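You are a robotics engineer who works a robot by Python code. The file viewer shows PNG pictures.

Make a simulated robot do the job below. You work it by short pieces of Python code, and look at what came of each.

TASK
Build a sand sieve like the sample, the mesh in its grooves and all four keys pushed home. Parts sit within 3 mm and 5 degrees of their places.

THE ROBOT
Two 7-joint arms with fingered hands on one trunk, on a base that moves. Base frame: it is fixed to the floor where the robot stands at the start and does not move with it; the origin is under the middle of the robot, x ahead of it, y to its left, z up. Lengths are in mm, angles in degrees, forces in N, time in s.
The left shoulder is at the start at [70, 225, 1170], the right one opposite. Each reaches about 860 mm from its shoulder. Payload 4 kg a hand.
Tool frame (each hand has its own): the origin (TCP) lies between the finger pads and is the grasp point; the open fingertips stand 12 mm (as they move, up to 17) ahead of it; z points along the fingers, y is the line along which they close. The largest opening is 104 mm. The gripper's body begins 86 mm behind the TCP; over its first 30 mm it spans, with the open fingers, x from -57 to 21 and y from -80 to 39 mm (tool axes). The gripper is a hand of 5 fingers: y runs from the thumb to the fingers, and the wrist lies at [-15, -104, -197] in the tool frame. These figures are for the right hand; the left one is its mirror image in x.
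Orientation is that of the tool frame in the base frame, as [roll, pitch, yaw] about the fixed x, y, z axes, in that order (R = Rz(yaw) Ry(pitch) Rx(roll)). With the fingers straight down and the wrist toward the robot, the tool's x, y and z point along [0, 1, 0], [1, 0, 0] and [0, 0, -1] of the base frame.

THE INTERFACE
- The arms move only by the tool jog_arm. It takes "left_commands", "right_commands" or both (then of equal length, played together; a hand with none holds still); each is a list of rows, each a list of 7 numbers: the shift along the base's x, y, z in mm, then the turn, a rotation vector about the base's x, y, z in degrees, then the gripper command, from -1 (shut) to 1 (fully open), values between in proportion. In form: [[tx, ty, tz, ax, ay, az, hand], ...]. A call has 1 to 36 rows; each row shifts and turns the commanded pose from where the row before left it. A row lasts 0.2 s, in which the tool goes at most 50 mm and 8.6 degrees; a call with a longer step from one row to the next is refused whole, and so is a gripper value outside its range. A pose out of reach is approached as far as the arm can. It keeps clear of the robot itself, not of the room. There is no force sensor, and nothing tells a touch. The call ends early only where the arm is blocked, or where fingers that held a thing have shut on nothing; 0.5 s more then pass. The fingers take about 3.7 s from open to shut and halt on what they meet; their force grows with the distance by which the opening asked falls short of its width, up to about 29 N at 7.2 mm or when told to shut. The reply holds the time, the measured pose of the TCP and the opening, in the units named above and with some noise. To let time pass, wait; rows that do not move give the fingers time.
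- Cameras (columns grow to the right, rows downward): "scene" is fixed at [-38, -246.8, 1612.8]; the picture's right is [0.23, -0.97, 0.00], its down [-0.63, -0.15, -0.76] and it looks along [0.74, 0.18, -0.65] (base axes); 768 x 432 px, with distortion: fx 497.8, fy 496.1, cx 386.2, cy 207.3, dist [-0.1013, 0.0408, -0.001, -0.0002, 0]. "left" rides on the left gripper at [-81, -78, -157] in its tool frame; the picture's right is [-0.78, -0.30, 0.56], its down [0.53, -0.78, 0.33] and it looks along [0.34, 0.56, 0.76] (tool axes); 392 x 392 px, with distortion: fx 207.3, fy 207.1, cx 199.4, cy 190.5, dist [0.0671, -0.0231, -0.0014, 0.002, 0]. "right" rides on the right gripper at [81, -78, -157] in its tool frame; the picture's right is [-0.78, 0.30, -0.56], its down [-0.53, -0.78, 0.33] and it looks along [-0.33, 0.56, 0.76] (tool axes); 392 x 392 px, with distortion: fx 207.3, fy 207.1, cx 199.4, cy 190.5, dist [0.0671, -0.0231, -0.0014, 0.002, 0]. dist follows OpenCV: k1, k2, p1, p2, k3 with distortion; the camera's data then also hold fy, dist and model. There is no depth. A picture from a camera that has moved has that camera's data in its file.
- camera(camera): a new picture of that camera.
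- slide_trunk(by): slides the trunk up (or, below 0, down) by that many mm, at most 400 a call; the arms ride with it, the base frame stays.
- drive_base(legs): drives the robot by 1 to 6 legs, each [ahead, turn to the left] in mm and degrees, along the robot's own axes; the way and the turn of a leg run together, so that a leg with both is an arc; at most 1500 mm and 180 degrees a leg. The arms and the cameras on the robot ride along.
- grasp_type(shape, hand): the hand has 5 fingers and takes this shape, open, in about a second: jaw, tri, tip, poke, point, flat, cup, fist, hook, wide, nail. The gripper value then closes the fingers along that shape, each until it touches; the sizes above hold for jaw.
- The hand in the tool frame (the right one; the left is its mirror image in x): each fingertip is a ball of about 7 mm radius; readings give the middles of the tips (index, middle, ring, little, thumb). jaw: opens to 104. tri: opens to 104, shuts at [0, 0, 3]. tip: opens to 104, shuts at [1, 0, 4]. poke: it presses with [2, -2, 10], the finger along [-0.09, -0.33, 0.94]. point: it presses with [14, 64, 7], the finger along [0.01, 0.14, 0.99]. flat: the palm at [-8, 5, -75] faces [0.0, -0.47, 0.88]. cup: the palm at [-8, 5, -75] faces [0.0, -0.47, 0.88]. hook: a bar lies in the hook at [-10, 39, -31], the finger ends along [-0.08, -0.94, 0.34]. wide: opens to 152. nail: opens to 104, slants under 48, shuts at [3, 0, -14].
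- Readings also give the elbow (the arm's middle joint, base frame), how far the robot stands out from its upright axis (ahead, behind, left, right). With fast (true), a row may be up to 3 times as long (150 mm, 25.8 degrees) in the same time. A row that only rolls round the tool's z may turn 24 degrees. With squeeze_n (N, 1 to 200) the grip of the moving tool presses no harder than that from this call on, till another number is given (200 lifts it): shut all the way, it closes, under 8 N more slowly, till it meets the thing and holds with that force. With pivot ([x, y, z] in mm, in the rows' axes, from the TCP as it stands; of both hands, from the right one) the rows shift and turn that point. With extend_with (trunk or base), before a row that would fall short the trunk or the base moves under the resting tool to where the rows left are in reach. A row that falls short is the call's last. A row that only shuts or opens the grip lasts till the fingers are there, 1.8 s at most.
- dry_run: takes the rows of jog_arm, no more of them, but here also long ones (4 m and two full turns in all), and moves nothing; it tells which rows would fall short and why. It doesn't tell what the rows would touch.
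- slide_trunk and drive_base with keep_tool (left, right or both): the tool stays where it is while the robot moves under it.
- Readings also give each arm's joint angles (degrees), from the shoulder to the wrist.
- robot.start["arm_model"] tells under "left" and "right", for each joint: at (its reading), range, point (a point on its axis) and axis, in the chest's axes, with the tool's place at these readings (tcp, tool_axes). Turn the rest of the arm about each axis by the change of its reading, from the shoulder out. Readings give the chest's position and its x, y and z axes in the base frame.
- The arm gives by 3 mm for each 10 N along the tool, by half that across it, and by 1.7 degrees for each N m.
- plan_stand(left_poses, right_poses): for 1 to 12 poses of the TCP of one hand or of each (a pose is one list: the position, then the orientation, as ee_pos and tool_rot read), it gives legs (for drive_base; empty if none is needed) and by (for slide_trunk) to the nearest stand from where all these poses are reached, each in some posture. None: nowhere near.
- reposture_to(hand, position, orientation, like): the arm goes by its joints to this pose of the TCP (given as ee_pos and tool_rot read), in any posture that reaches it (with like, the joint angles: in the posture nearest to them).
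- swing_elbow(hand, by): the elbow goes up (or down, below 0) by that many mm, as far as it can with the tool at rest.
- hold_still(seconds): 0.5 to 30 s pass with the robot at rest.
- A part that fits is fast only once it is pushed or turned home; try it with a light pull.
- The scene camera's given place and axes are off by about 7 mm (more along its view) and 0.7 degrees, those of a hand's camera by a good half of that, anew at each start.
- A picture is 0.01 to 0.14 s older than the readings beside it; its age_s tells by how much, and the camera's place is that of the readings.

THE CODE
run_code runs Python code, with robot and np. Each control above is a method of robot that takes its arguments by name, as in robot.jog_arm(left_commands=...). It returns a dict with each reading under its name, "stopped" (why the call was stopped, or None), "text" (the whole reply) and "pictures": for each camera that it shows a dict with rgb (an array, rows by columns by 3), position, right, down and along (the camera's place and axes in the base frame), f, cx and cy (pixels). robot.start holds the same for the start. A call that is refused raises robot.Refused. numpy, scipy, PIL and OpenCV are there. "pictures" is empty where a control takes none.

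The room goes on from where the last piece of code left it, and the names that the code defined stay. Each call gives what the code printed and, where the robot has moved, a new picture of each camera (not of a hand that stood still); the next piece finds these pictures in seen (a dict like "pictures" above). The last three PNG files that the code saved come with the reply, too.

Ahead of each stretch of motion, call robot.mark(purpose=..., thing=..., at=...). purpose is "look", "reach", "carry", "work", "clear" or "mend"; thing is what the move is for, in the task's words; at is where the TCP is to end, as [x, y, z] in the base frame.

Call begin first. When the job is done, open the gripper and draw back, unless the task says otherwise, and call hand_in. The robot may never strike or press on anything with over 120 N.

Request:
begin()

```text
The code runs in /workdir/runs/start0.
time_s: 0.0
left_ee_pos: [626.2, 116.7, 1152.4]
left_tool_rot: [-179.9, -0.1, 90.0]
left_width: 103.8
left_shape: jaw
left_fingertips: [[-5.8, 58.2, 2.7], [10.7, 59.0, 4.2], [28.4, 60.2, 0.1], [42.3, 56.4, -18.9], [0.1, -59.0, 1.1]]
left_joint angles: [78.2, 14.1, -35.3, 86.3, 35.0, -112.7, 36.1]
left_elbow: [387.9, 295.6, 1120.6]
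right_ee_pos: [499.9, -349.8, 1116.8]
right_tool_rot: [180.0, 0.0, 90.0]
right_width: 103.8
right_shape: jaw
right_fingertips: [[5.3, 57.7, 3.0], [-11.3, 59.3, 3.8], [-27.1, 59.2, 0.4], [-43.3, 57.0, -19.6], [-0.1, -58.9, 2.3]]
right_joint angles: [-8.1, 124.4, 14.4, 114.1, 101.0, -48.9, 38.1]
right_elbow: [116.1, -494.5, 1357.3]
trunk travel left (down, up): [-665.0, 275.0]
robot x, y, heading: [-0.1, 1.0, 0.4]
stands out: [702.0, 270.0, 369.0, 575.0]
chest position: [0.1, 0.4, 1169.8]
chest axes: [[1.0, 0.0, -0.0002], [0.0, 1.0, 0.0001], [0.0002, -0.0001, 1.0]]
at 0 s; pictures: scene, right, left
```

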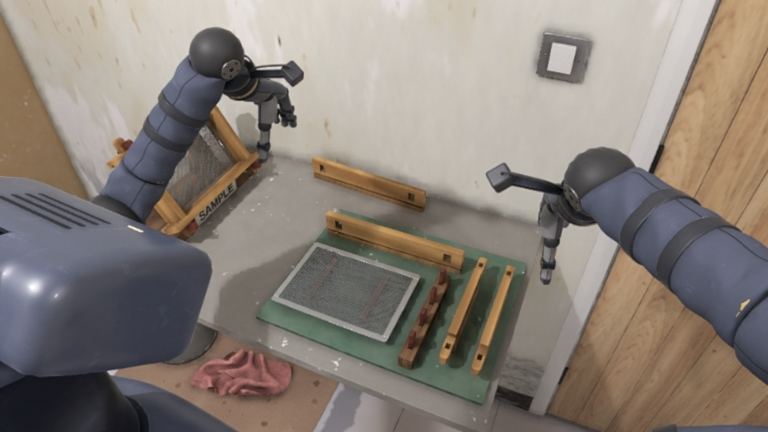

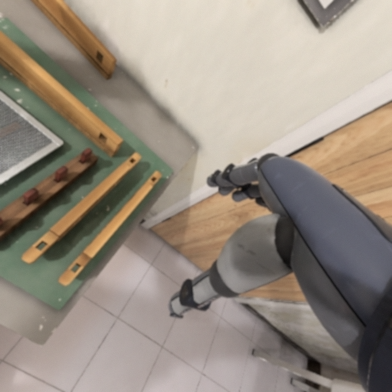

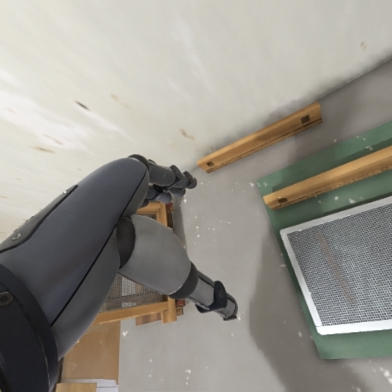

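```python
from PIL import Image
import cv2, json
print(robot.start.keys())
for k,p in robot.start['pictures'].items():
    print(k,{a:b for a,b in p.items() if a!='rgb'})
print(robot.start['arm_model'])
def crop(p,box,s,name):
    im=p['rgb'] if isinstance(p,dict) else p
    x0,y0,x1,y1=box
    c=cv2.resize(np.asarray(im)[y0:y1,x0:x1],None,fx=s,fy=s,interpolation=cv2.INTER_CUBIC)
    Image.fromarray(np.clip(c,0,255).astype(np.uint8)).save(name)
P0=robot.start['pictures']
crop(P0['scene'],(240,140,560,420),4,'a.png')
crop(P0['scene'],(90,90,290,260),6,'b.png')
crop(P0['right'],(0,0,220,340),4,'c.png')
```

```text
dict_keys(['stopped', 'text', 'time_s', 'left_ee_pos', 'left_tool_rot', 'left_width', 'left_shape', 'left_fingertips', 'left_joint angles', 'left_elbow', 'right_ee_pos', 'right_tool_rot', 'right_width', 'right_shape', 'right_fingertips', 'right_joint angles', 'right_elbow', 'trunk travel left (down, up)', 'robot x, y, heading', 'stands out', 'chest position', 'chest axes', 'pictures', 'arm_model'])
scene {'position': array([ -38. , -246.8, 1612.8]), 'right': array([ 0.2324, -0.9726,  0.    ]), 'down': array([-0.6304, -0.1507, -0.7615]), 'along': array([ 0.7406,  0.177 , -0.6482]), 'f': 497.8, 'cx': 386.2, 'cy': 207.3, 'fy': 496.1, 'dist': array([-0.1013,  0.0408, -0.001 , -0.0002,  0.    ]), 'model': 'radial', 'age_s': 0.122}
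right {'position': array([ 422.1, -267.9, 1274.6]), 'right': array([ 0.296 , -0.7753,  0.5579]), 'down': array([-0.7761, -0.5357, -0.3327]), 'along': array([ 0.5568, -0.3345, -0.7603]), 'f': 207.3, 'cx': 199.4, 'cy': 190.5, 'fy': 207.1, 'dist': array([ 0.0671, -0.0231, -0.0014,  0.002 ,  0.    ]), 'model': 'radial', 'age_s': 0.123}
left {'position': array([ 547.7,   34.5, 1309.3]), 'right': array([-0.2964, -0.7758, -0.5571]), 'down': array([-0.7773,  0.5348, -0.3313]), 'along': array([ 0.5549,  0.3348, -0.7615]), 'f': 207.3, 'cx': 199.4, 'cy': 190.5, 'fy': 207.1, 'dist': array([ 0.0671, -0.0231, -0.0014,  0.002 ,  0.    ]), 'model': 'radial', 'age_s': 0.105}
{'left': {'at': [78.24, 14.1, -35.3, 86.35, 35.03, -112.65, 36.1], 'range': [[-66.0, 170.0], [-23.0, 147.0], [-147.0, 147.0], [2.0, 144.0], [-164.0, 164.0], [-115.0, 115.0], [-172.0, 172.0]], 'point': [[69.8, 155.1, 0.1], [69.8, 225.1, 0.1], [163.8, 249.2, -19.5], [389.2, 294.3, -49.7], [443.9, 246.0, 20.4], [520.6, 131.4, 179.8], [553.7, 131.4, 135.9]], 'axis': [[0.0, -1.0, 0.0001], [0.2036, 0.0001, 0.9791], [-0.9496, -0.2436, 0.1975], [0.077, -0.7917, -0.6061], [-0.3639, 0.5436, -0.7563], [-0.4697, -0.8083, -0.355], [-0.6021, -0.0008, 0.7984]], 'slides': [False, False, False, False, False, False, False], 'tcp': [625.1, 116.5, -17.4], 'tool_axes': [[-0.0009, 1.0, 0.0003], [1.0, 0.0009, 0.0004], [0.0004, 0.0003, -1.0]]}, 'right': {'at': [-8.09, 124.41, 14.36, 114.07, 100.95, -48.91, 38.06], 'range': [[-66.0, 170.0], [-23.0, 147.0], [-147.0, 147.0], [2.0, 144.0], [-164.0, 164.0], [-115.0, 115.0], [-172.0, 172.0]], 'point': [[69.8, -154.9, 0.1], [69.8, -224.9, 0.1], [77.6, -306.5, 55.5], [115.8, -494.3, 186.1], [211.5, -462.1, 180.3], [394.8, -364.2, 144.9], [428.0, -364.3, 101.0]], 'axis': [[0.0, -1.0, 0.0001], [-0.9901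, 0.0, 0.1405], [0.0794, -0.8249, 0.5597], [-0.1332, 0.5476, 0.8261], [0.8696, 0.4644, -0.1676], [0.4921, -0.7874, 0.3713], [0.6021, -0.0003, -0.7985]], 'slides': [False, False, False, False, False, False, False], 'tcp': [499.3, -349.3, -52.3], 'tool_axes': [[0.0002, 1.0, -0.0002], [1.0, -0.0002, 0.0003], [0.0003, -0.0002, -1.0]]}}
at 0 s; pictures: a.png, b.png, c.png
```

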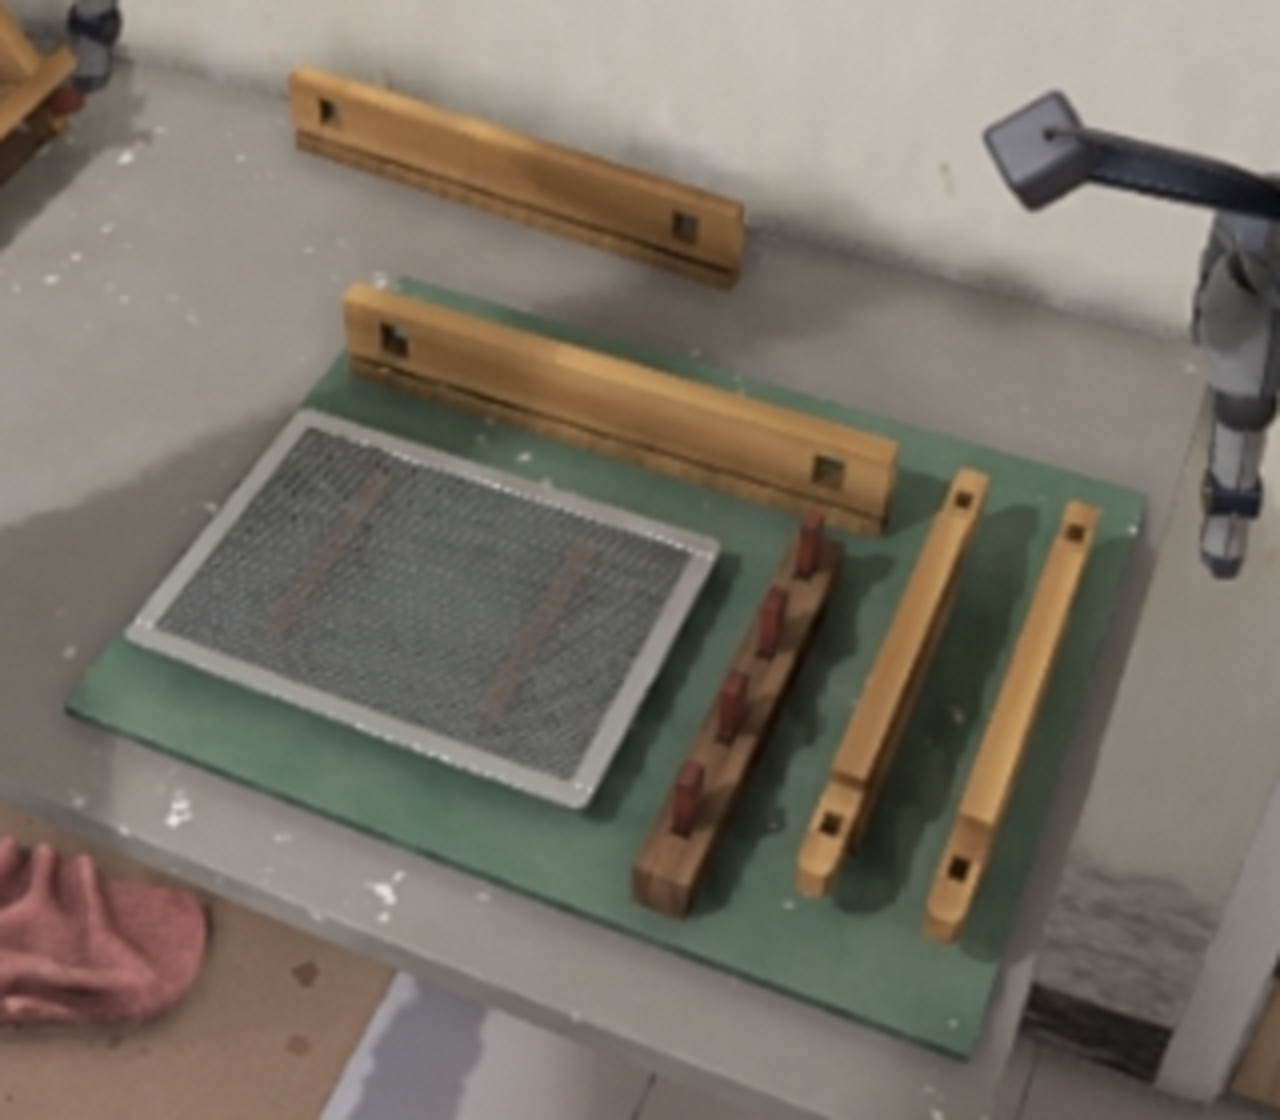

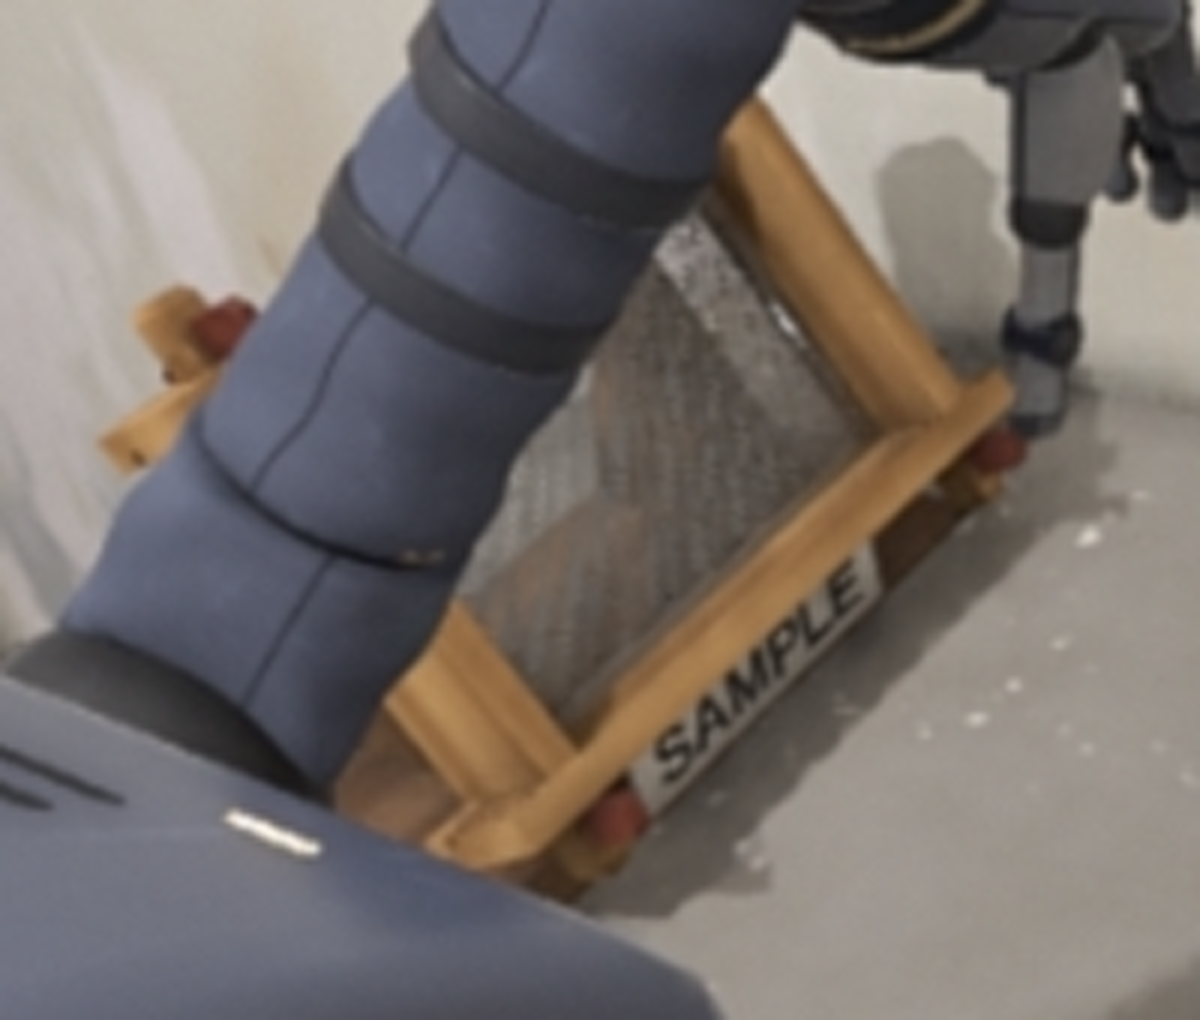

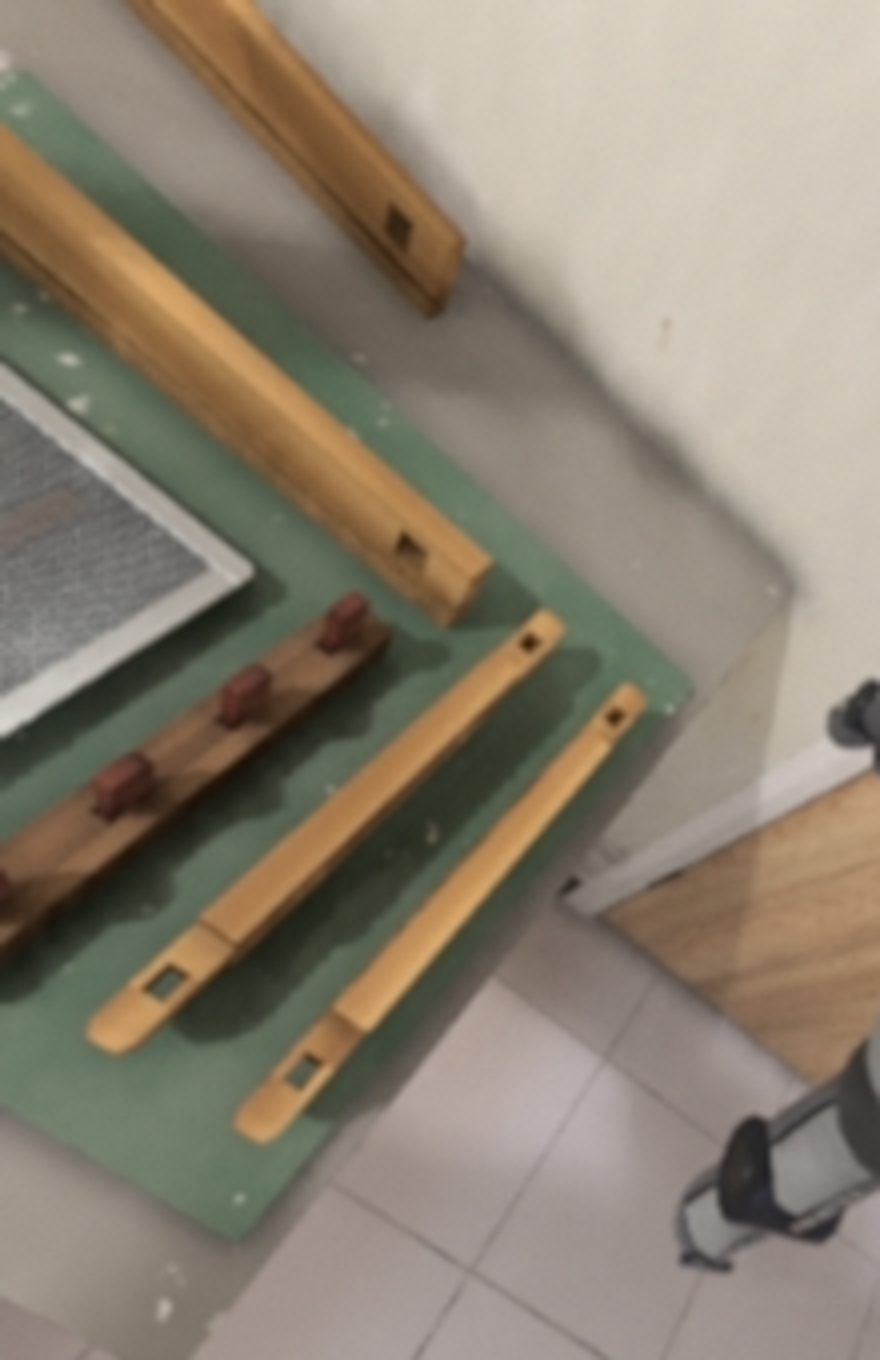

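```python
def avg(cam,n=8):
    ims=[];p=None
    for i in range(n):
        r=robot.camera(camera=cam); p=r['pictures'][cam]; ims.append(np.asarray(p['rgb']).astype(np.float32))
    q=dict(p); q['rgb']=np.mean(ims,0); q['ims']=ims
    return q,r
S0,r=avg('scene'); L0,r=avg('left'); R0,r=avg('right')
print(r['text'])
print(np.std(S0['ims'],0).mean())
crop(L0,(170,80,392,392),4,'a.png')
crop(L0,(60,170,260,350),5,'b.png')
crop(S0,(380,230,540,400),7,'c.png')
```

```text
taken
0.69787693
at 0 s; pictures: a.png, b.png, c.png
```

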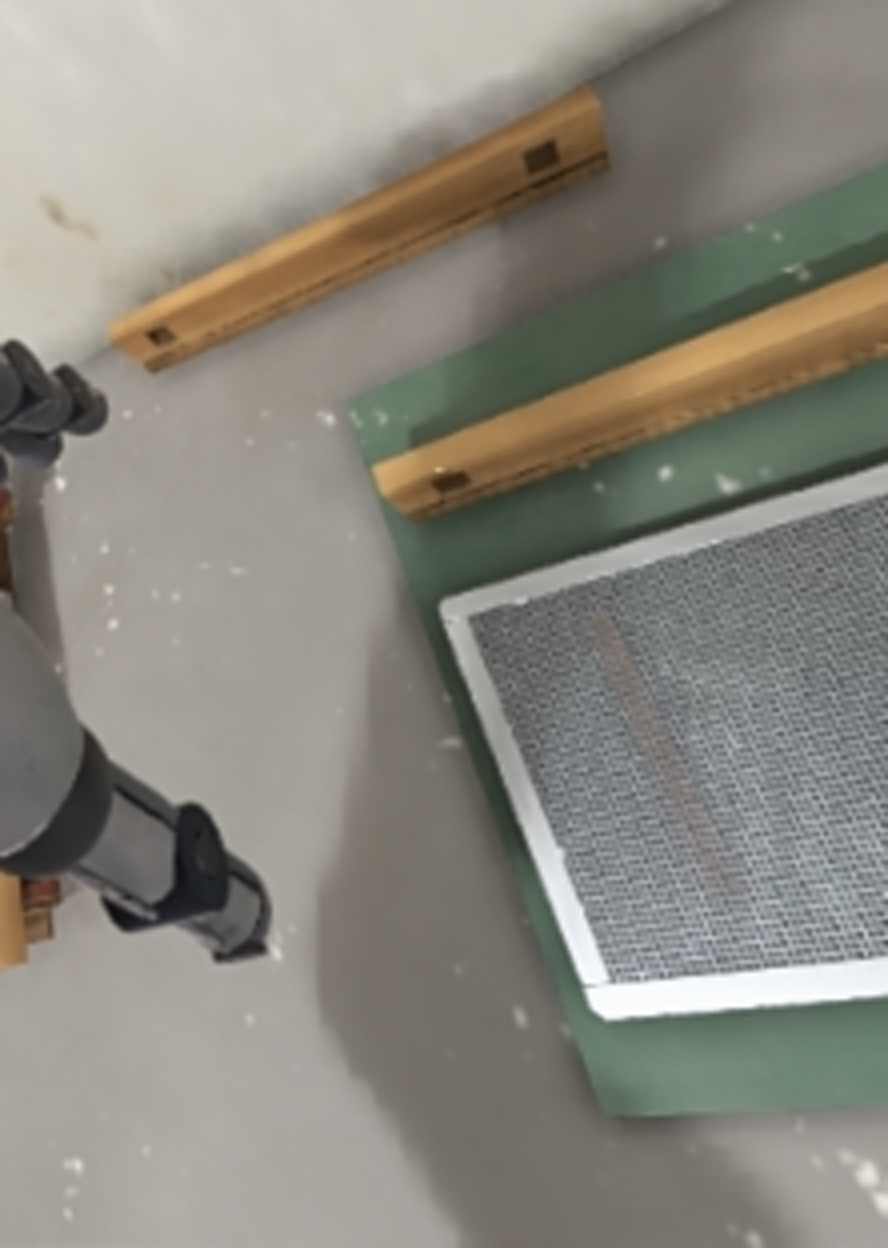

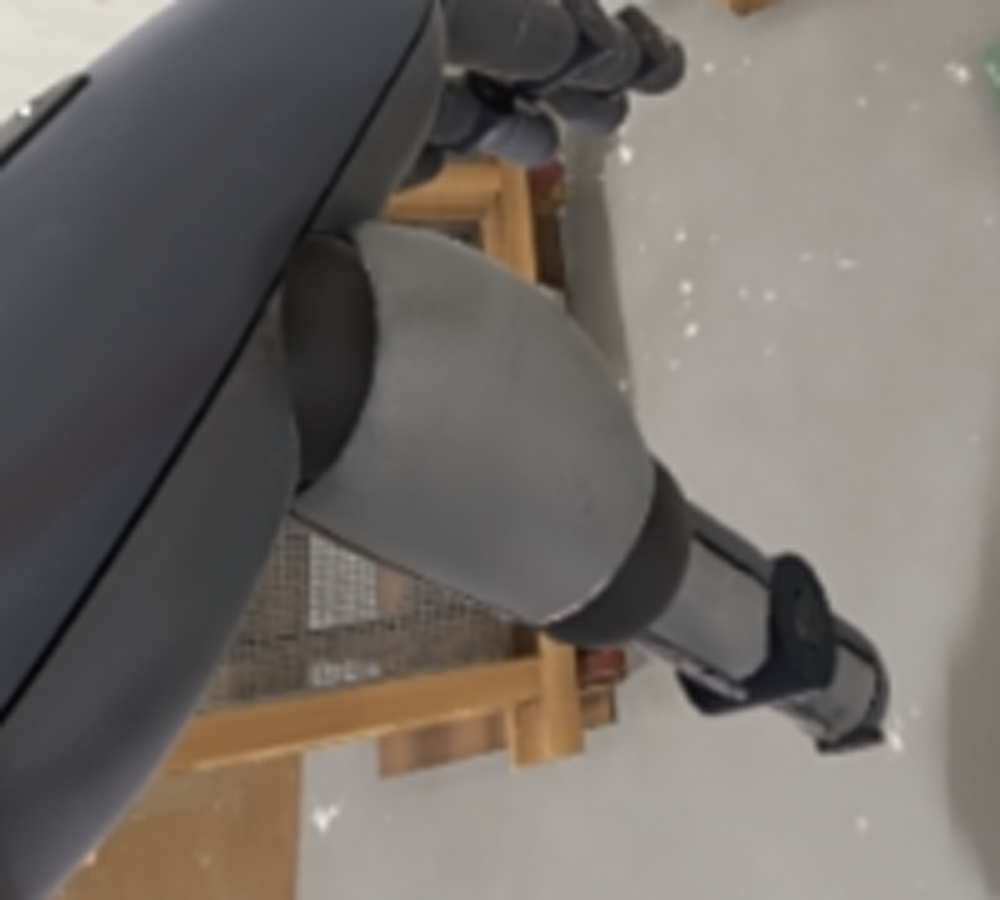

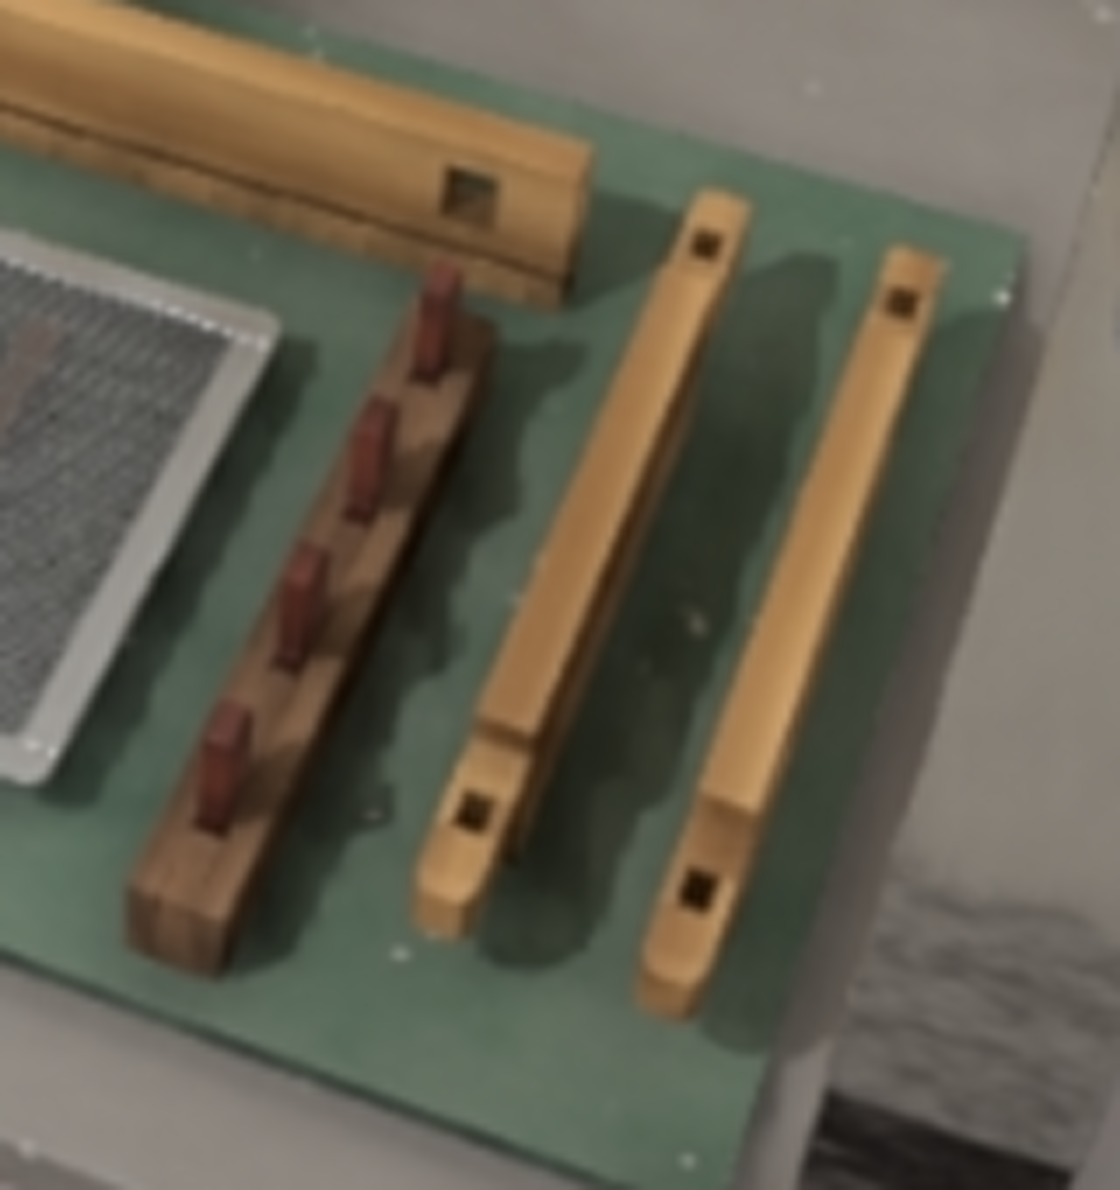

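```python
from scipy.spatial.transform import Rotation as Rot
from scipy.optimize import least_squares
np.set_printoptions(precision=1,suppress=True,linewidth=160)
def KK(p): return np.array([[p['f'],0,p['cx']],[0,p['fy'],p['cy']],[0,0,1.]])
def RR(p):
    M=np.array([p['right'],p['down'],p['along']],float); u,s,vt=np.linalg.svd(M); return u@vt
def ray(p,uv):
    n=cv2.undistortPointsIter(np.array([[uv]],float),KK(p),np.array(p['dist'],float),None,None,(3,50,1e-9))[0,0]
    d=RR(p).T@np.array([n[0],n[1],1]); return np.array(p['position'],float),d/np.linalg.norm(d)
def proj(p,X):
    X=np.atleast_2d(np.array(X,float)); c=(X-p['position'])@RR(p).T
    x=c[:,0]/c[:,2]; y=c[:,1]/c[:,2]; k1,k2,p1,p2,k3=p['dist']; r2=x*x+y*y
    f=1+k1*r2+k2*r2*r2+k3*r2**3
    xd=x*f+2*p1*x*y+p2*(r2+2*x*x); yd=y*f+p1*(r2+2*y*y)+2*p2*x*y
    return np.c_[xd*p['f']+p['cx'],yd*p['fy']+p['cy']]
def onz(p,uv,z):
    o,d=ray(p,uv); return o+d*(z-o[2])/d[2]
def tri(obs):
    A=np.zeros((3,3));b=np.zeros(3);rs=[]
    for p,uv in obs:
        o,d=ray(p,uv);M=np.eye(3)-np.outer(d,d);A+=M;b+=M@o;rs.append((o,M))
    X=np.linalg.solve(A,b); return X,np.array([np.linalg.norm(M@(X-o)) for o,M in rs])
def U(X,Y,x0,y0,s): return (x0+(X+.5)/s-.5,y0+(Y+.5)/s-.5)
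s=lambda X,Y:(S0,U(X,Y,240,140,4)); l=lambda X,Y:(L0,U(X,Y,170,80,4)); rr=lambda X,Y:(R0,U(X,Y,0,0,4)); s7=lambda X,Y:(S0,U(X,Y,380,230,7))
pts={'matFL':[s(403,278),l(347,402)],'matNL':[s(66,708),l(603,1115)],'matFR':[s(1145,493),rr(695,688)],'matNR':[s(968,1055),rr(238,1240)],
'meshFL':[s(305,408),l(440,602)],'meshNL':[s(125,634),l(598,1022)],'meshFR':[s(720,540),rr(256,570)],
'spk1':[s7(1002,297),rr(672,708)],'spk2':[s7(688,1160),rr(238,1198)],'spk3':[s(524,457),l(665,473),rr(68,358)],
'h1f':[s7(706,243),rr(529,641)],'h1n':[s7(474,812),rr(166,983)],'h2f':[s7(902,301),rr(616,716)],'h2n':[s7(698,888),rr(303,1071)],
'mortAR':[s(828,470),rr(410,549)],'mortAL':[s(394,339),l(450,482)],'mortBR':[s(685,226),l(541,157),rr(399,228)],'mortBL':[s(330,109),l(160,335)],
'key1':[s7(443,268),rr(352,603)],'key2':[s7(378,410),rr(252,677)],'key3':[s7(309,555),rr(135,768)]}
for k,v in pts.items(): print(k,*tri(v))
```

```text
matFL [831.   82.  819.8] [6.1 6.1]
matNL [473.  141.1 835.4] [6.9 6.9]
matFR [ 755.9 -373.1  820.9] [1.8 1.8]
matNR [ 398.2 -308.8  829.5] [1.3 1.3]
meshFL [680.7  90.1 851.1] [6.8 6.8]
meshNL [503.9 119.3 861.1] [7.1 7.1]
meshFR [ 642.9 -153.4  850.3] [1.2 1.2]
spk1 [ 744.6 -369.7  802.2] [1.5 1.5]
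spk2 [ 410.7 -300.4  831.1] [0.9 0.9]
spk3 [695.7 -31.2 828.2] [5.  6.  3.2]
h1f [ 686.7 -271.5  863.8] [1.3 1.3]
h1n [ 464.8 -235.2  880. ] [0.3 0.3]
h2f [ 677.5 -331.   862.6] [0.3 0.3]
h2n [ 455.2 -291.8  880.2] [0.7 0.7]
mortAR [ 692.1 -199.7  864.2] [2.5 2.5]
mortAL [730.4  53.  865. ] [6.2 6.2]
mortBR [882.1 -83.  854.7] [5.  5.8 4.4]
mortBL [943.9 166.7 854.1] [7.5 7.5]
key1 [ 631.7 -200.1  893.5] [0.7 0.7]
key2 [ 578.7 -190.6  890.8] [0.7 0.7]
key3 [ 525.  -182.3  891.5] [0.3 0.3]
at 0 s; pictures: none, as the robot has not moved
```

```python
np.set_printoptions(precision=4)
for i in range(4):
    r=robot.camera(camera='left'); p=r['pictures']['left']; print(p['position'],p['right'],p['along'],p['age_s'])
print(r.keys())
np.set_printoptions(precision=1)
def ortho(p,z,xr,yr,res=1.0):
    xs=np.arange(xr[1],xr[0],-res); ys=np.arange(yr[1],yr[0],-res)
    X,Y=np.meshgrid(xs,ys,indexing='ij'); P=np.c_[X.ravel(),Y.ravel(),np.full(X.size,z)]
    uv=proj(p,P).astype(np.float32)
    c=(P-p['position'])@RR(p).T; bad=(c[:,2]<=0)|(np.hypot(c[:,0],c[:,1])>1.45*c[:,2]); uv[bad]=-10
    return cv2.remap(np.asarray(p['rgb'],np.float32),uv[:,0].reshape(X.shape),uv[:,1].reshape(X.shape),cv2.INTER_CUBIC)
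def save(im,n): Image.fromarray(np.clip(im,0,255).astype(np.uint8)).save(n)
for p,n in ((S0,'a'),(L0,'b'),(R0,'c')): save(ortho(p,826,(330,1050),(-450,450),0.8),n+'.png')
```

```text
[ 547.7   34.5 1309.3] [-0.2964 -0.7758 -0.5571] [ 0.5549  0.3348 -0.7615] 0.105
[ 547.7   34.5 1309.3] [-0.2964 -0.7758 -0.5571] [ 0.5549  0.3348 -0.7615] 0.105
[ 547.7   34.5 1309.3] [-0.2964 -0.7758 -0.5571] [ 0.5549  0.3348 -0.7615] 0.105
[ 547.7   34.5 1309.3] [-0.2964 -0.7758 -0.5571] [ 0.5549  0.3348 -0.7615] 0.105
dict_keys(['stopped', 'text', 'taken', 'pictures'])
at 0 s; pictures: a.png, b.png, c.png
```

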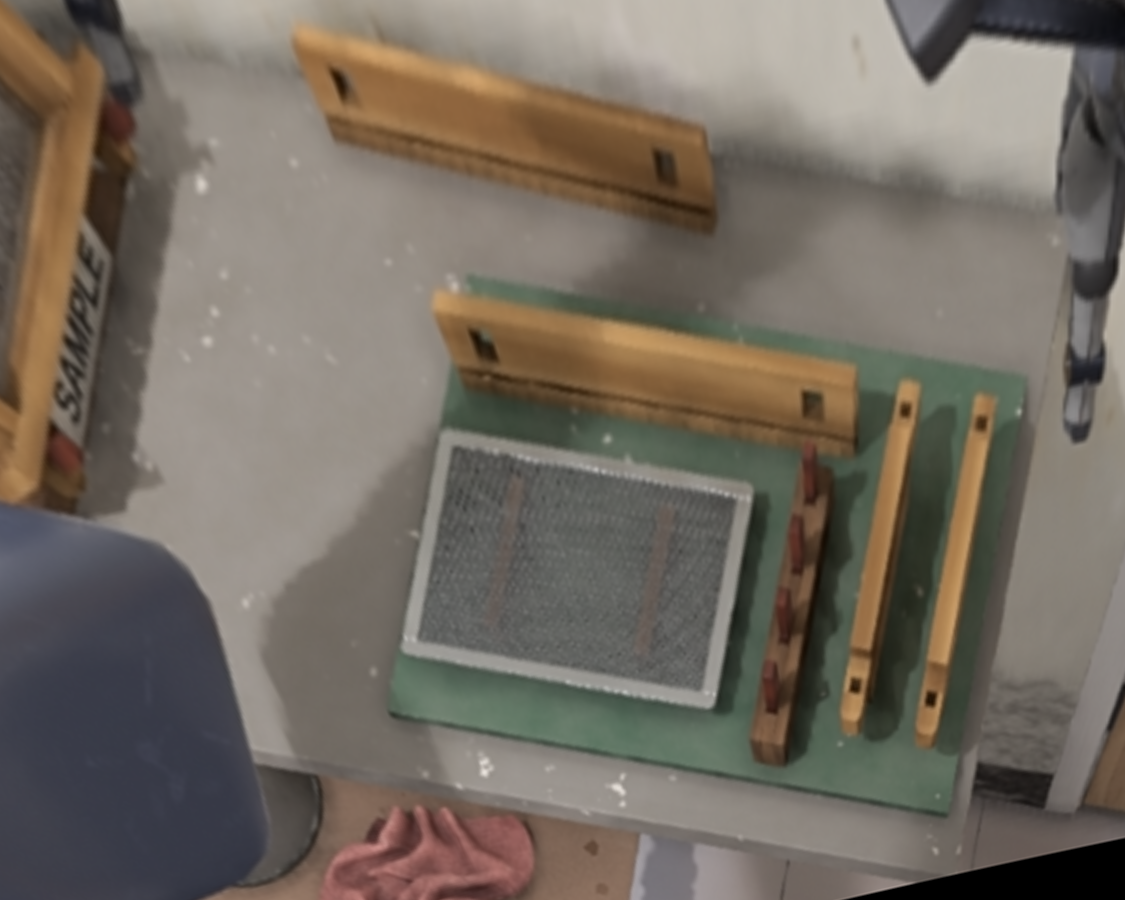

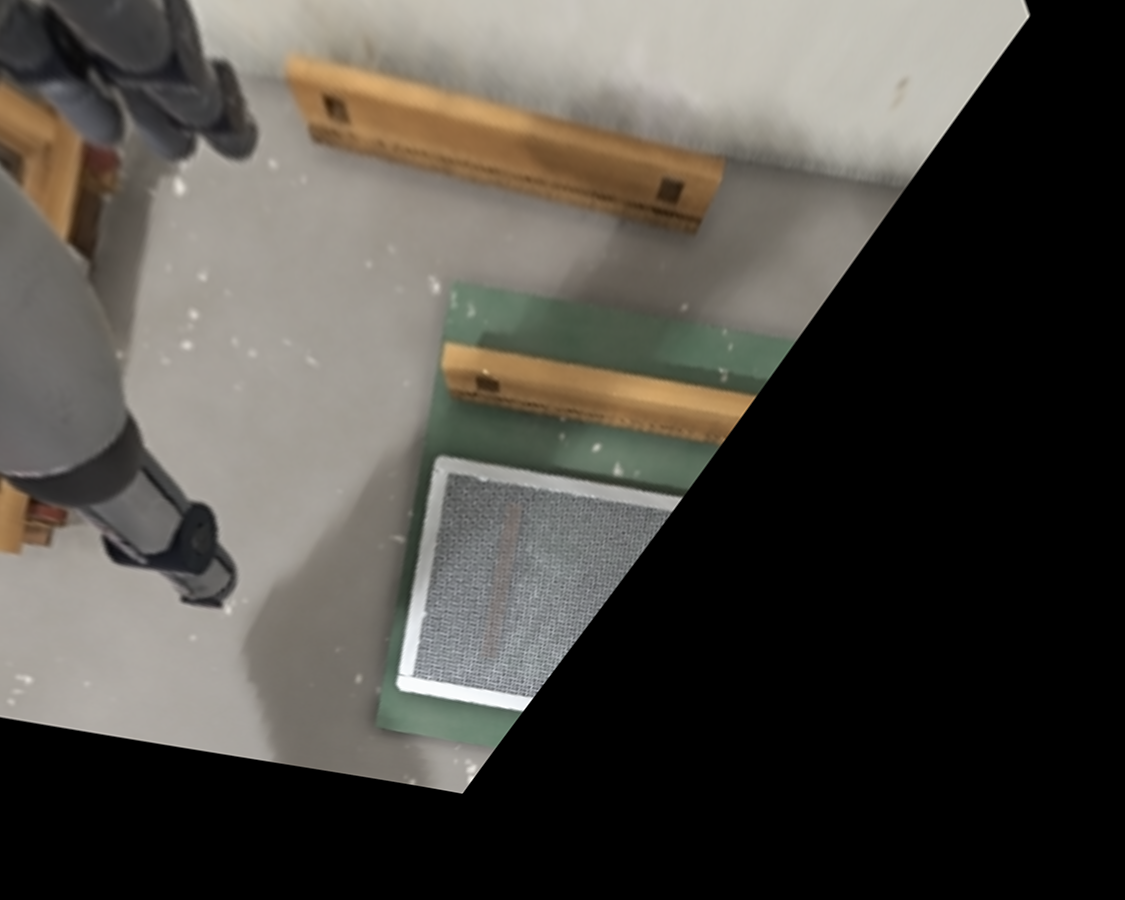

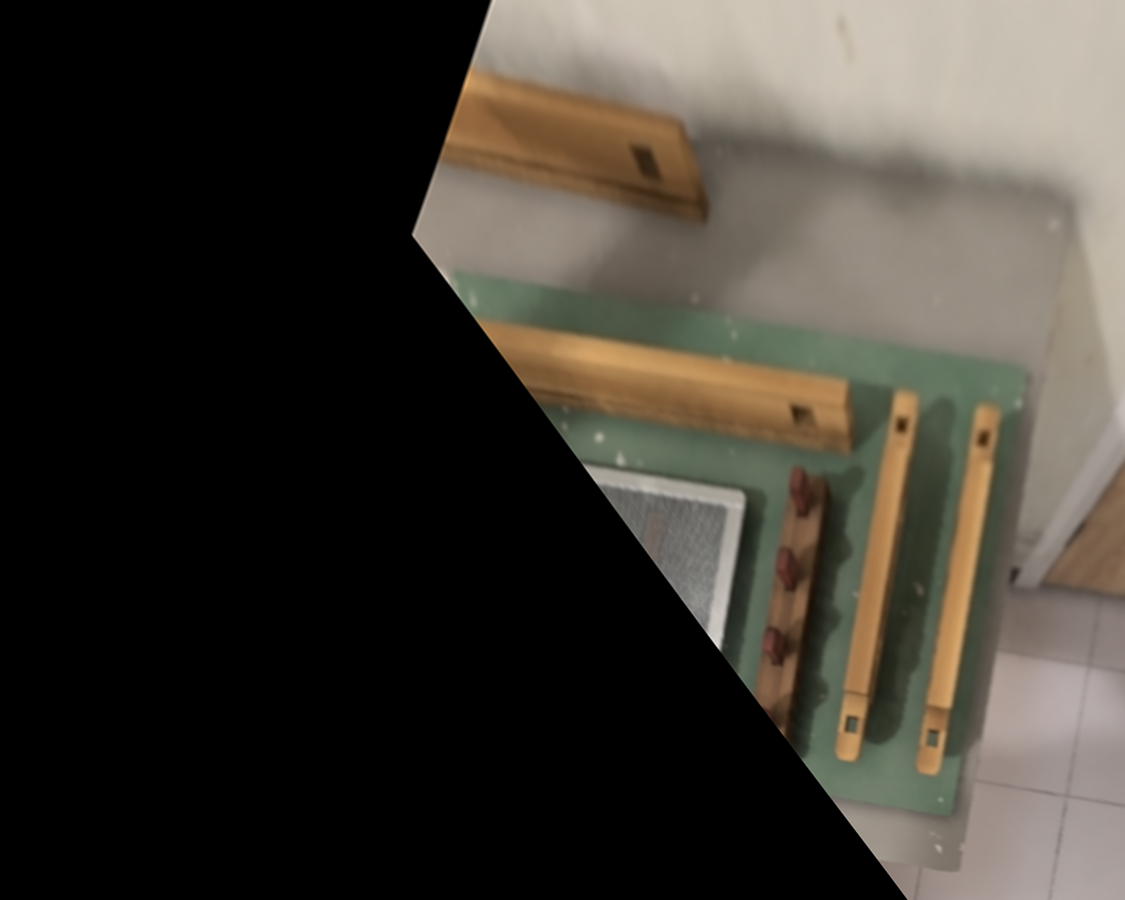

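```python
from scipy import ndimage as ndi
def gray(p): return np.asarray(p['rgb'],np.float32).mean(2)
def blob(p,uv,sign=1,sig=0.9,rad=2):
    key=('dog',sig)
    if key not in p:
        g=gray(p); p[key]=ndi.gaussian_filter(g,sig)-ndi.gaussian_filter(g,sig*2.5)
    D=sign*p[key]; u,v=int(round(uv[0])),int(round(uv[1]))
    if u<rad+2 or v<rad+2 or u>=D.shape[1]-rad-2 or v>=D.shape[0]-rad-2: return None,0
    w=D[v-rad:v+rad+1,u-rad:u+rad+1]; j,i=np.unravel_index(w.argmax(),w.shape); u+=i-rad; v+=j-rad
    a=D[v,u-1]-2*D[v,u]+D[v,u+1]; b=D[v-1,u]-2*D[v,u]+D[v+1,u]; c=(D[v+1,u+1]+D[v-1,u-1]-D[v+1,u-1]-D[v-1,u+1])/4
    if a>=0 or a*b-c*c<=0: return None,0
    dd=-np.linalg.solve([[a,c],[c,b]],[(D[v,u+1]-D[v,u-1])/2,(D[v+1,u]-D[v-1,u])/2])
    if np.abs(dd).max()>1: return None,0
    return np.array([u,v])+dd,D[v,u]
def o2uv(p,X,Y): return proj(p,[1050-Y*.8,450-X*.8,826])[0]
raw=[('t',(202,184),(179,186),None),('t',(294,162),(273,163),None),('t',(224,274),(202,275),None),('t',(214,312),(193,314),None),('t',(207,342),(186,345),None),
('t',(389,262),(369,264),None),('t',(273,338),(254,342),None),('t',(296,341),(277,344),None),('t',(330,357),(312,361),None),('t',(372,672),(358,679),None),('t',(412,534),(398,539),None),
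('t',(701,307),(684,307),(695,298)),('m',(607,439),(596,447),(600,437)),('m',(574,428),(562,436),(565,426)),('t',(1054,241),None,(1054,224)),('t',(940,310),None,(938,300)),
('m',(1018,411),None,(1018,402)),('m',(938,797),None,(940,799)),('t',(935,849),None,(938,848)),('m',(919,592),None,(918,589)),('t',(323,177),(303,179),None),('t',(411,249),(392,250),None)]
VIEWS={'S0':S0,'L0':L0,'R0':R0}; S0['cam']='scene';L0['cam']='left';R0['cam']='right'
OBS={} # name -> {view:uv}
KIND={}
for i,(k,a,b,c) in enumerate(raw):
    o={}
    for vn,q in zip(('S0','L0','R0'),(a,b,c)):
        if q is None: continue
        g=o2uv(VIEWS[vn],*q); uv,st=blob(VIEWS[vn],g,rad=1)
        if uv is not None and np.linalg.norm(uv-g)<1.2: o[vn]=uv
    if len(o)>1: OBS['s%d'%i]=o; KIND['s%d'%i]=k
nm={id(S0):'S0',id(L0):'L0',id(R0):'R0'}
for k in ['matFL','matNL','matFR','matNR','h1f','h1n','h2f','h2n','mortAR','mortAL','mortBR','mortBL','meshFL','meshNL','meshFR']:
    OBS[k]={nm[id(p)]:np.array(uv) for p,uv in pts[k]}; KIND[k]={'ma':'m','h1':'h','h2':'h','mo':k[:5],'me':'mesh'}[k[:2]]
print(len(OBS))
CAL={c:np.zeros(6) for c in('scene','left','right')}; VD={}
def corr(p,c=None,d=None):
    # c: mount error in camera axes (mm, deg); d: per view error in base axes
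    if c is None: c=CAL[p['cam']]
    R=RR(p); q=dict(p); q['position']=np.array(p['position'])+R.T@c[:3]
    R2=(R.T@Rot.from_rotvec(np.radians(c[3:])).as_matrix())
    if d is not None: R2=Rot.from_rotvec(np.radians(d[3:])).as_matrix()@R2; q['position']=q['position']+d[:3]
    q['right'],q['down'],q['along']=R2.T; return q
PT={}; ZL={}
def BA(verbose=True,vs=(0.4,0.08)):
    names=[n for n in OBS if len(OBS[n])>1]; kinds=sorted({KIND[n] for n in names if KIND[n]}); hv=[v for v in VIEWS if VIEWS[v]['cam']!='scene' and any(v in OBS[n] for n in names)]
    X0=[PT[n] if n in PT else tri([(corr(VIEWS[v]),uv) for v,uv in OBS[n].items()])[0] for n in names]
    z0=[np.mean([X[2] for X,n in zip(X0,names) if KIND[n]==k]) for k in kinds]
    x0=np.r_[CAL['scene'],CAL['left'],CAL['right'],np.concatenate([VD.get(v,np.zeros(6)) for v in hv]),z0,np.ravel(X0)]
    o1=18+6*len(hv); o2=o1+len(kinds)
    per={v:([i for i,n in enumerate(names) if v in OBS[n]]) for v in VIEWS}
    uvs={v:np.array([OBS[names[i]][v] for i in per[v]]) for v in VIEWS}
    sg={v:np.array([0.2 if names[i][0]=='s' else 0.45 for i in per[v]])[:,None] for v in VIEWS if per[v]}
    ki=[(i,kinds.index(KIND[n])) for i,n in enumerate(names) if KIND[n]]; ka,kb=np.array(ki).T
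    def f(x,det=False):
        C={'scene':x[:6],'left':x[6:12],'right':x[12:18]}; X=x[o2:].reshape(-1,3); r=[];D={}
        for v in VIEWS:
            if not per[v]: continue
            d=x[18+6*hv.index(v):24+6*hv.index(v)] if v in hv else None
            e=proj(corr(VIEWS[v],C[VIEWS[v]['cam']],d),X[per[v]])-uvs[v]; D[v]=e
            e=(e/sg[v]); n2=(e**2).sum(1,keepdims=True)+1e-12; e=e*np.sqrt(4*np.log1p(n2/4)/n2); r.append(e.ravel())
        if det: return D
        r+=[x[:6]/[5,5,8,.5,.5,.5],x[6:12]/[2.7,2.7,4,.3,.3,.3],x[12:18]/[2.7,2.7,4,.3,.3,.3],(x[18:o1].reshape(-1,6)/np.repeat(vs,3)).ravel(),(X[ka,2]-x[o1:o2][kb])/0.2]
        if 'm' in kinds and 't' in kinds: r.append([(x[o1+kinds.index('m')]-x[o1+kinds.index('t')]-3)/1.0])
        return np.concatenate(r)
    so=least_squares(f,x0,x_scale='jac',max_nfev=60); x=so.x
    CAL.update(scene=x[:6],left=x[6:12],right=x[12:18])
    for i,v in enumerate(hv): VD[v]=x[18+6*i:24+6*i]
    for n,X in zip(names,x[o2:].reshape(-1,3)): PT[n]=X
    ZL.update(zip(kinds,x[o1:o2]))
    sd=np.sqrt(np.diag(np.linalg.inv(so.jac.T@so.jac)))
    if verbose:
      with np.printoptions(precision=2):
        for i,c in enumerate(CAL): print(c,CAL[c],'+-',sd[6*i:6*i+6])
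        print({k:(round(ZL[k],1),round(sd[o1+i],1)) for i,k in enumerate(kinds)})
        for v,e in f(x,True).items(): print(v,len(e),'med',round(np.median(np.linalg.norm(e,axis=1)),2),VD.get(v),[names[per[v][i]] for i in np.where(np.linalg.norm(e,axis=1)>1)[0]])
def V(v): return corr(VIEWS[v],None,VD.get(v))
BA()
for n in PT:
    if n[0]!='s': print(n,PT[n])
```

```text
35
scene [ 0.91  0.32 -7.36  0.26 -0.39 -0.37] +- [2.71 2.74 5.82 0.11 0.17 0.15]
left [ 1.56 -1.8  -1.52  0.36  0.08 -0.24] +- [2.34 2.18 2.96 0.22 0.21 0.19]
right [-2.57 -1.33 -0.78 -0.13 -0.13  0.09] +- [2.13 2.24 2.76 0.19 0.18 0.19]
{'h': (np.float64(886.8), np.float64(5.4)), 'm': (np.float64(835.6), np.float64(5.6)), 'mesh': (np.float64(859.6), np.float64(5.5)), 'mortA': (np.float64(876.7), np.float64(5.6)), 'mortB': (np.float64(866.9), np.float64(5.6)), 't': (np.float64(828.8), np.float64(5.7))}
S0 35 med 0.11 None []
L0 21 med 0.12 [ 0.01 -0.05  0.01 -0.02 -0.02 -0.  ] []
R0 18 med 0.12 [ 0.    0.06 -0.02  0.01  0.01 -0.01] ['matFR']
matFL [822.5  80.4 835.7]
matNL [473.8 141.9 835.6]
matFR [ 746.2 -365.4  835.7]
matNR [ 397.1 -305.3  835.6]
h1f [ 670.  -267.   886.8]
h1n [ 462.8 -232.2  886.8]
h2f [ 660.5 -324.1  886.8]
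h2n [ 453.5 -288.2  886.8]
mortAR [ 683.5 -196.7  876.7]
mortAL [725.8  52.3 876.7]
mortBR [873.4 -82.4 866.9]
mortBL [935.3 165.  866.9]
meshFL [678.5  89.4 859.6]
meshNL [504.6 120.6 859.7]
meshFR [ 637.5 -151.   859.6]
at 0 s; pictures: none, as the robot has not moved
```

```python
import inspect
BA.__code__=BA.__code__.replace(co_consts=BA.__code__.co_consts)
KIND.update({k:'tab' for k in KIND if KIND[k]=='t'})
BA()
for n in PT:
    if n[0]!='s': print(n,PT[n])
def plane_view(p,O,ex,ey,xr,yr,res):
    xs=np.arange(xr[0],xr[1],res); ys=np.arange(yr[1],yr[0],-res)
    X,Y=np.meshgrid(xs,ys); P=np.array(O)+X.reshape(-1,1)*np.array(ex)+Y.reshape(-1,1)*np.array(ey)
    uv=proj(p,P).astype(np.float32)
    c=(P-p['position'])@RR(p).T; bad=(c[:,2]<=0)|(np.hypot(c[:,0],c[:,1])>1.45*c[:,2]); uv[bad]=-10
    return cv2.remap(np.asarray(p['rgb'],np.float32),uv[:,0].reshape(X.shape),uv[:,1].reshape(X.shape),cv2.INTER_CUBIC)
def unit(a): a=np.array(a,float); return a/np.linalg.norm(a)
ims=[]
for a,b,z in (('mortAL','mortAR',ZL['m']),('mortBL','mortBR',ZL['tab'])):
    O=(PT[a]+PT[b])/2; O[2]=z; ex=unit(PT[b]-PT[a]); print(O,np.linalg.norm(PT[b]-PT[a]),np.degrees(np.arctan2(ex[1],ex[0]))+90)
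    for v in ('S0','L0','R0'): ims.append(plane_view(V(v),O,ex,[0,0,1],(-175,175),(-10,80),1/3))
save(np.vstack(ims[:3]),'a.png');save(np.vstack(ims[3:]),'b.png')
c=S0['rgb']; crop(255*(c/255)**0.6,(430,250,525,385),10,'c.png')
```

```text
scene [ 0.17  0.51 -8.66  0.27 -0.37 -0.4 ] +- [2.71 2.73 5.82 0.11 0.17 0.15]
left [ 1.4  -1.9  -0.93  0.35  0.01 -0.23] +- [2.34 2.17 2.96 0.22 0.21 0.19]
right [-2.33 -1.09 -0.68 -0.09 -0.16  0.12] +- [2.12 2.23 2.76 0.19 0.18 0.19]
{'h': (np.float64(885.8), np.float64(5.4)), 'm': (np.float64(835.2), np.float64(5.6)), 'mesh': (np.float64(858.2), np.float64(5.5)), 'mortA': (np.float64(875.4), np.float64(5.6)), 'mortB': (np.float64(865.9), np.float64(5.6)), 'tab': (np.float64(826.7), np.float64(5.7))}
S0 35 med 0.12 None ['matNL']
L0 21 med 0.11 [ 0.02 -0.05  0.   -0.02 -0.02 -0.  ] []
R0 18 med 0.1 [-0.    0.05 -0.02  0.01  0.01 -0.01] ['matFR']
matFL [823.1  81.1 835.2]
matNL [474.4 142.9 835.2]
matFR [ 746.6 -365.5  835.2]
matNR [ 397.1 -305.4  835.2]
h1f [ 670.8 -267.   885.8]
h1n [ 463.1 -232.1  885.8]
h2f [ 661.3 -324.2  885.8]
h2n [ 453.7 -288.3  885.8]
mortAR [ 684.5 -196.4  875.4]
mortAL [726.9  53.2 875.4]
mortBR [874.7 -81.7 865.9]
mortBL [936.7 166.1 865.9]
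meshFL [679.6  90.4 858.2]
meshNL [505.1 121.6 858.2]
meshFR [ 638.4 -150.5  858.2]
[705.7 -71.6 835.2] 253.18216575097205 -9.629506378438819
[905.7  42.2 826.7] 255.50211787304264 -14.043809539286912
at 0 s; pictures: a.png, b.png, c.png
```

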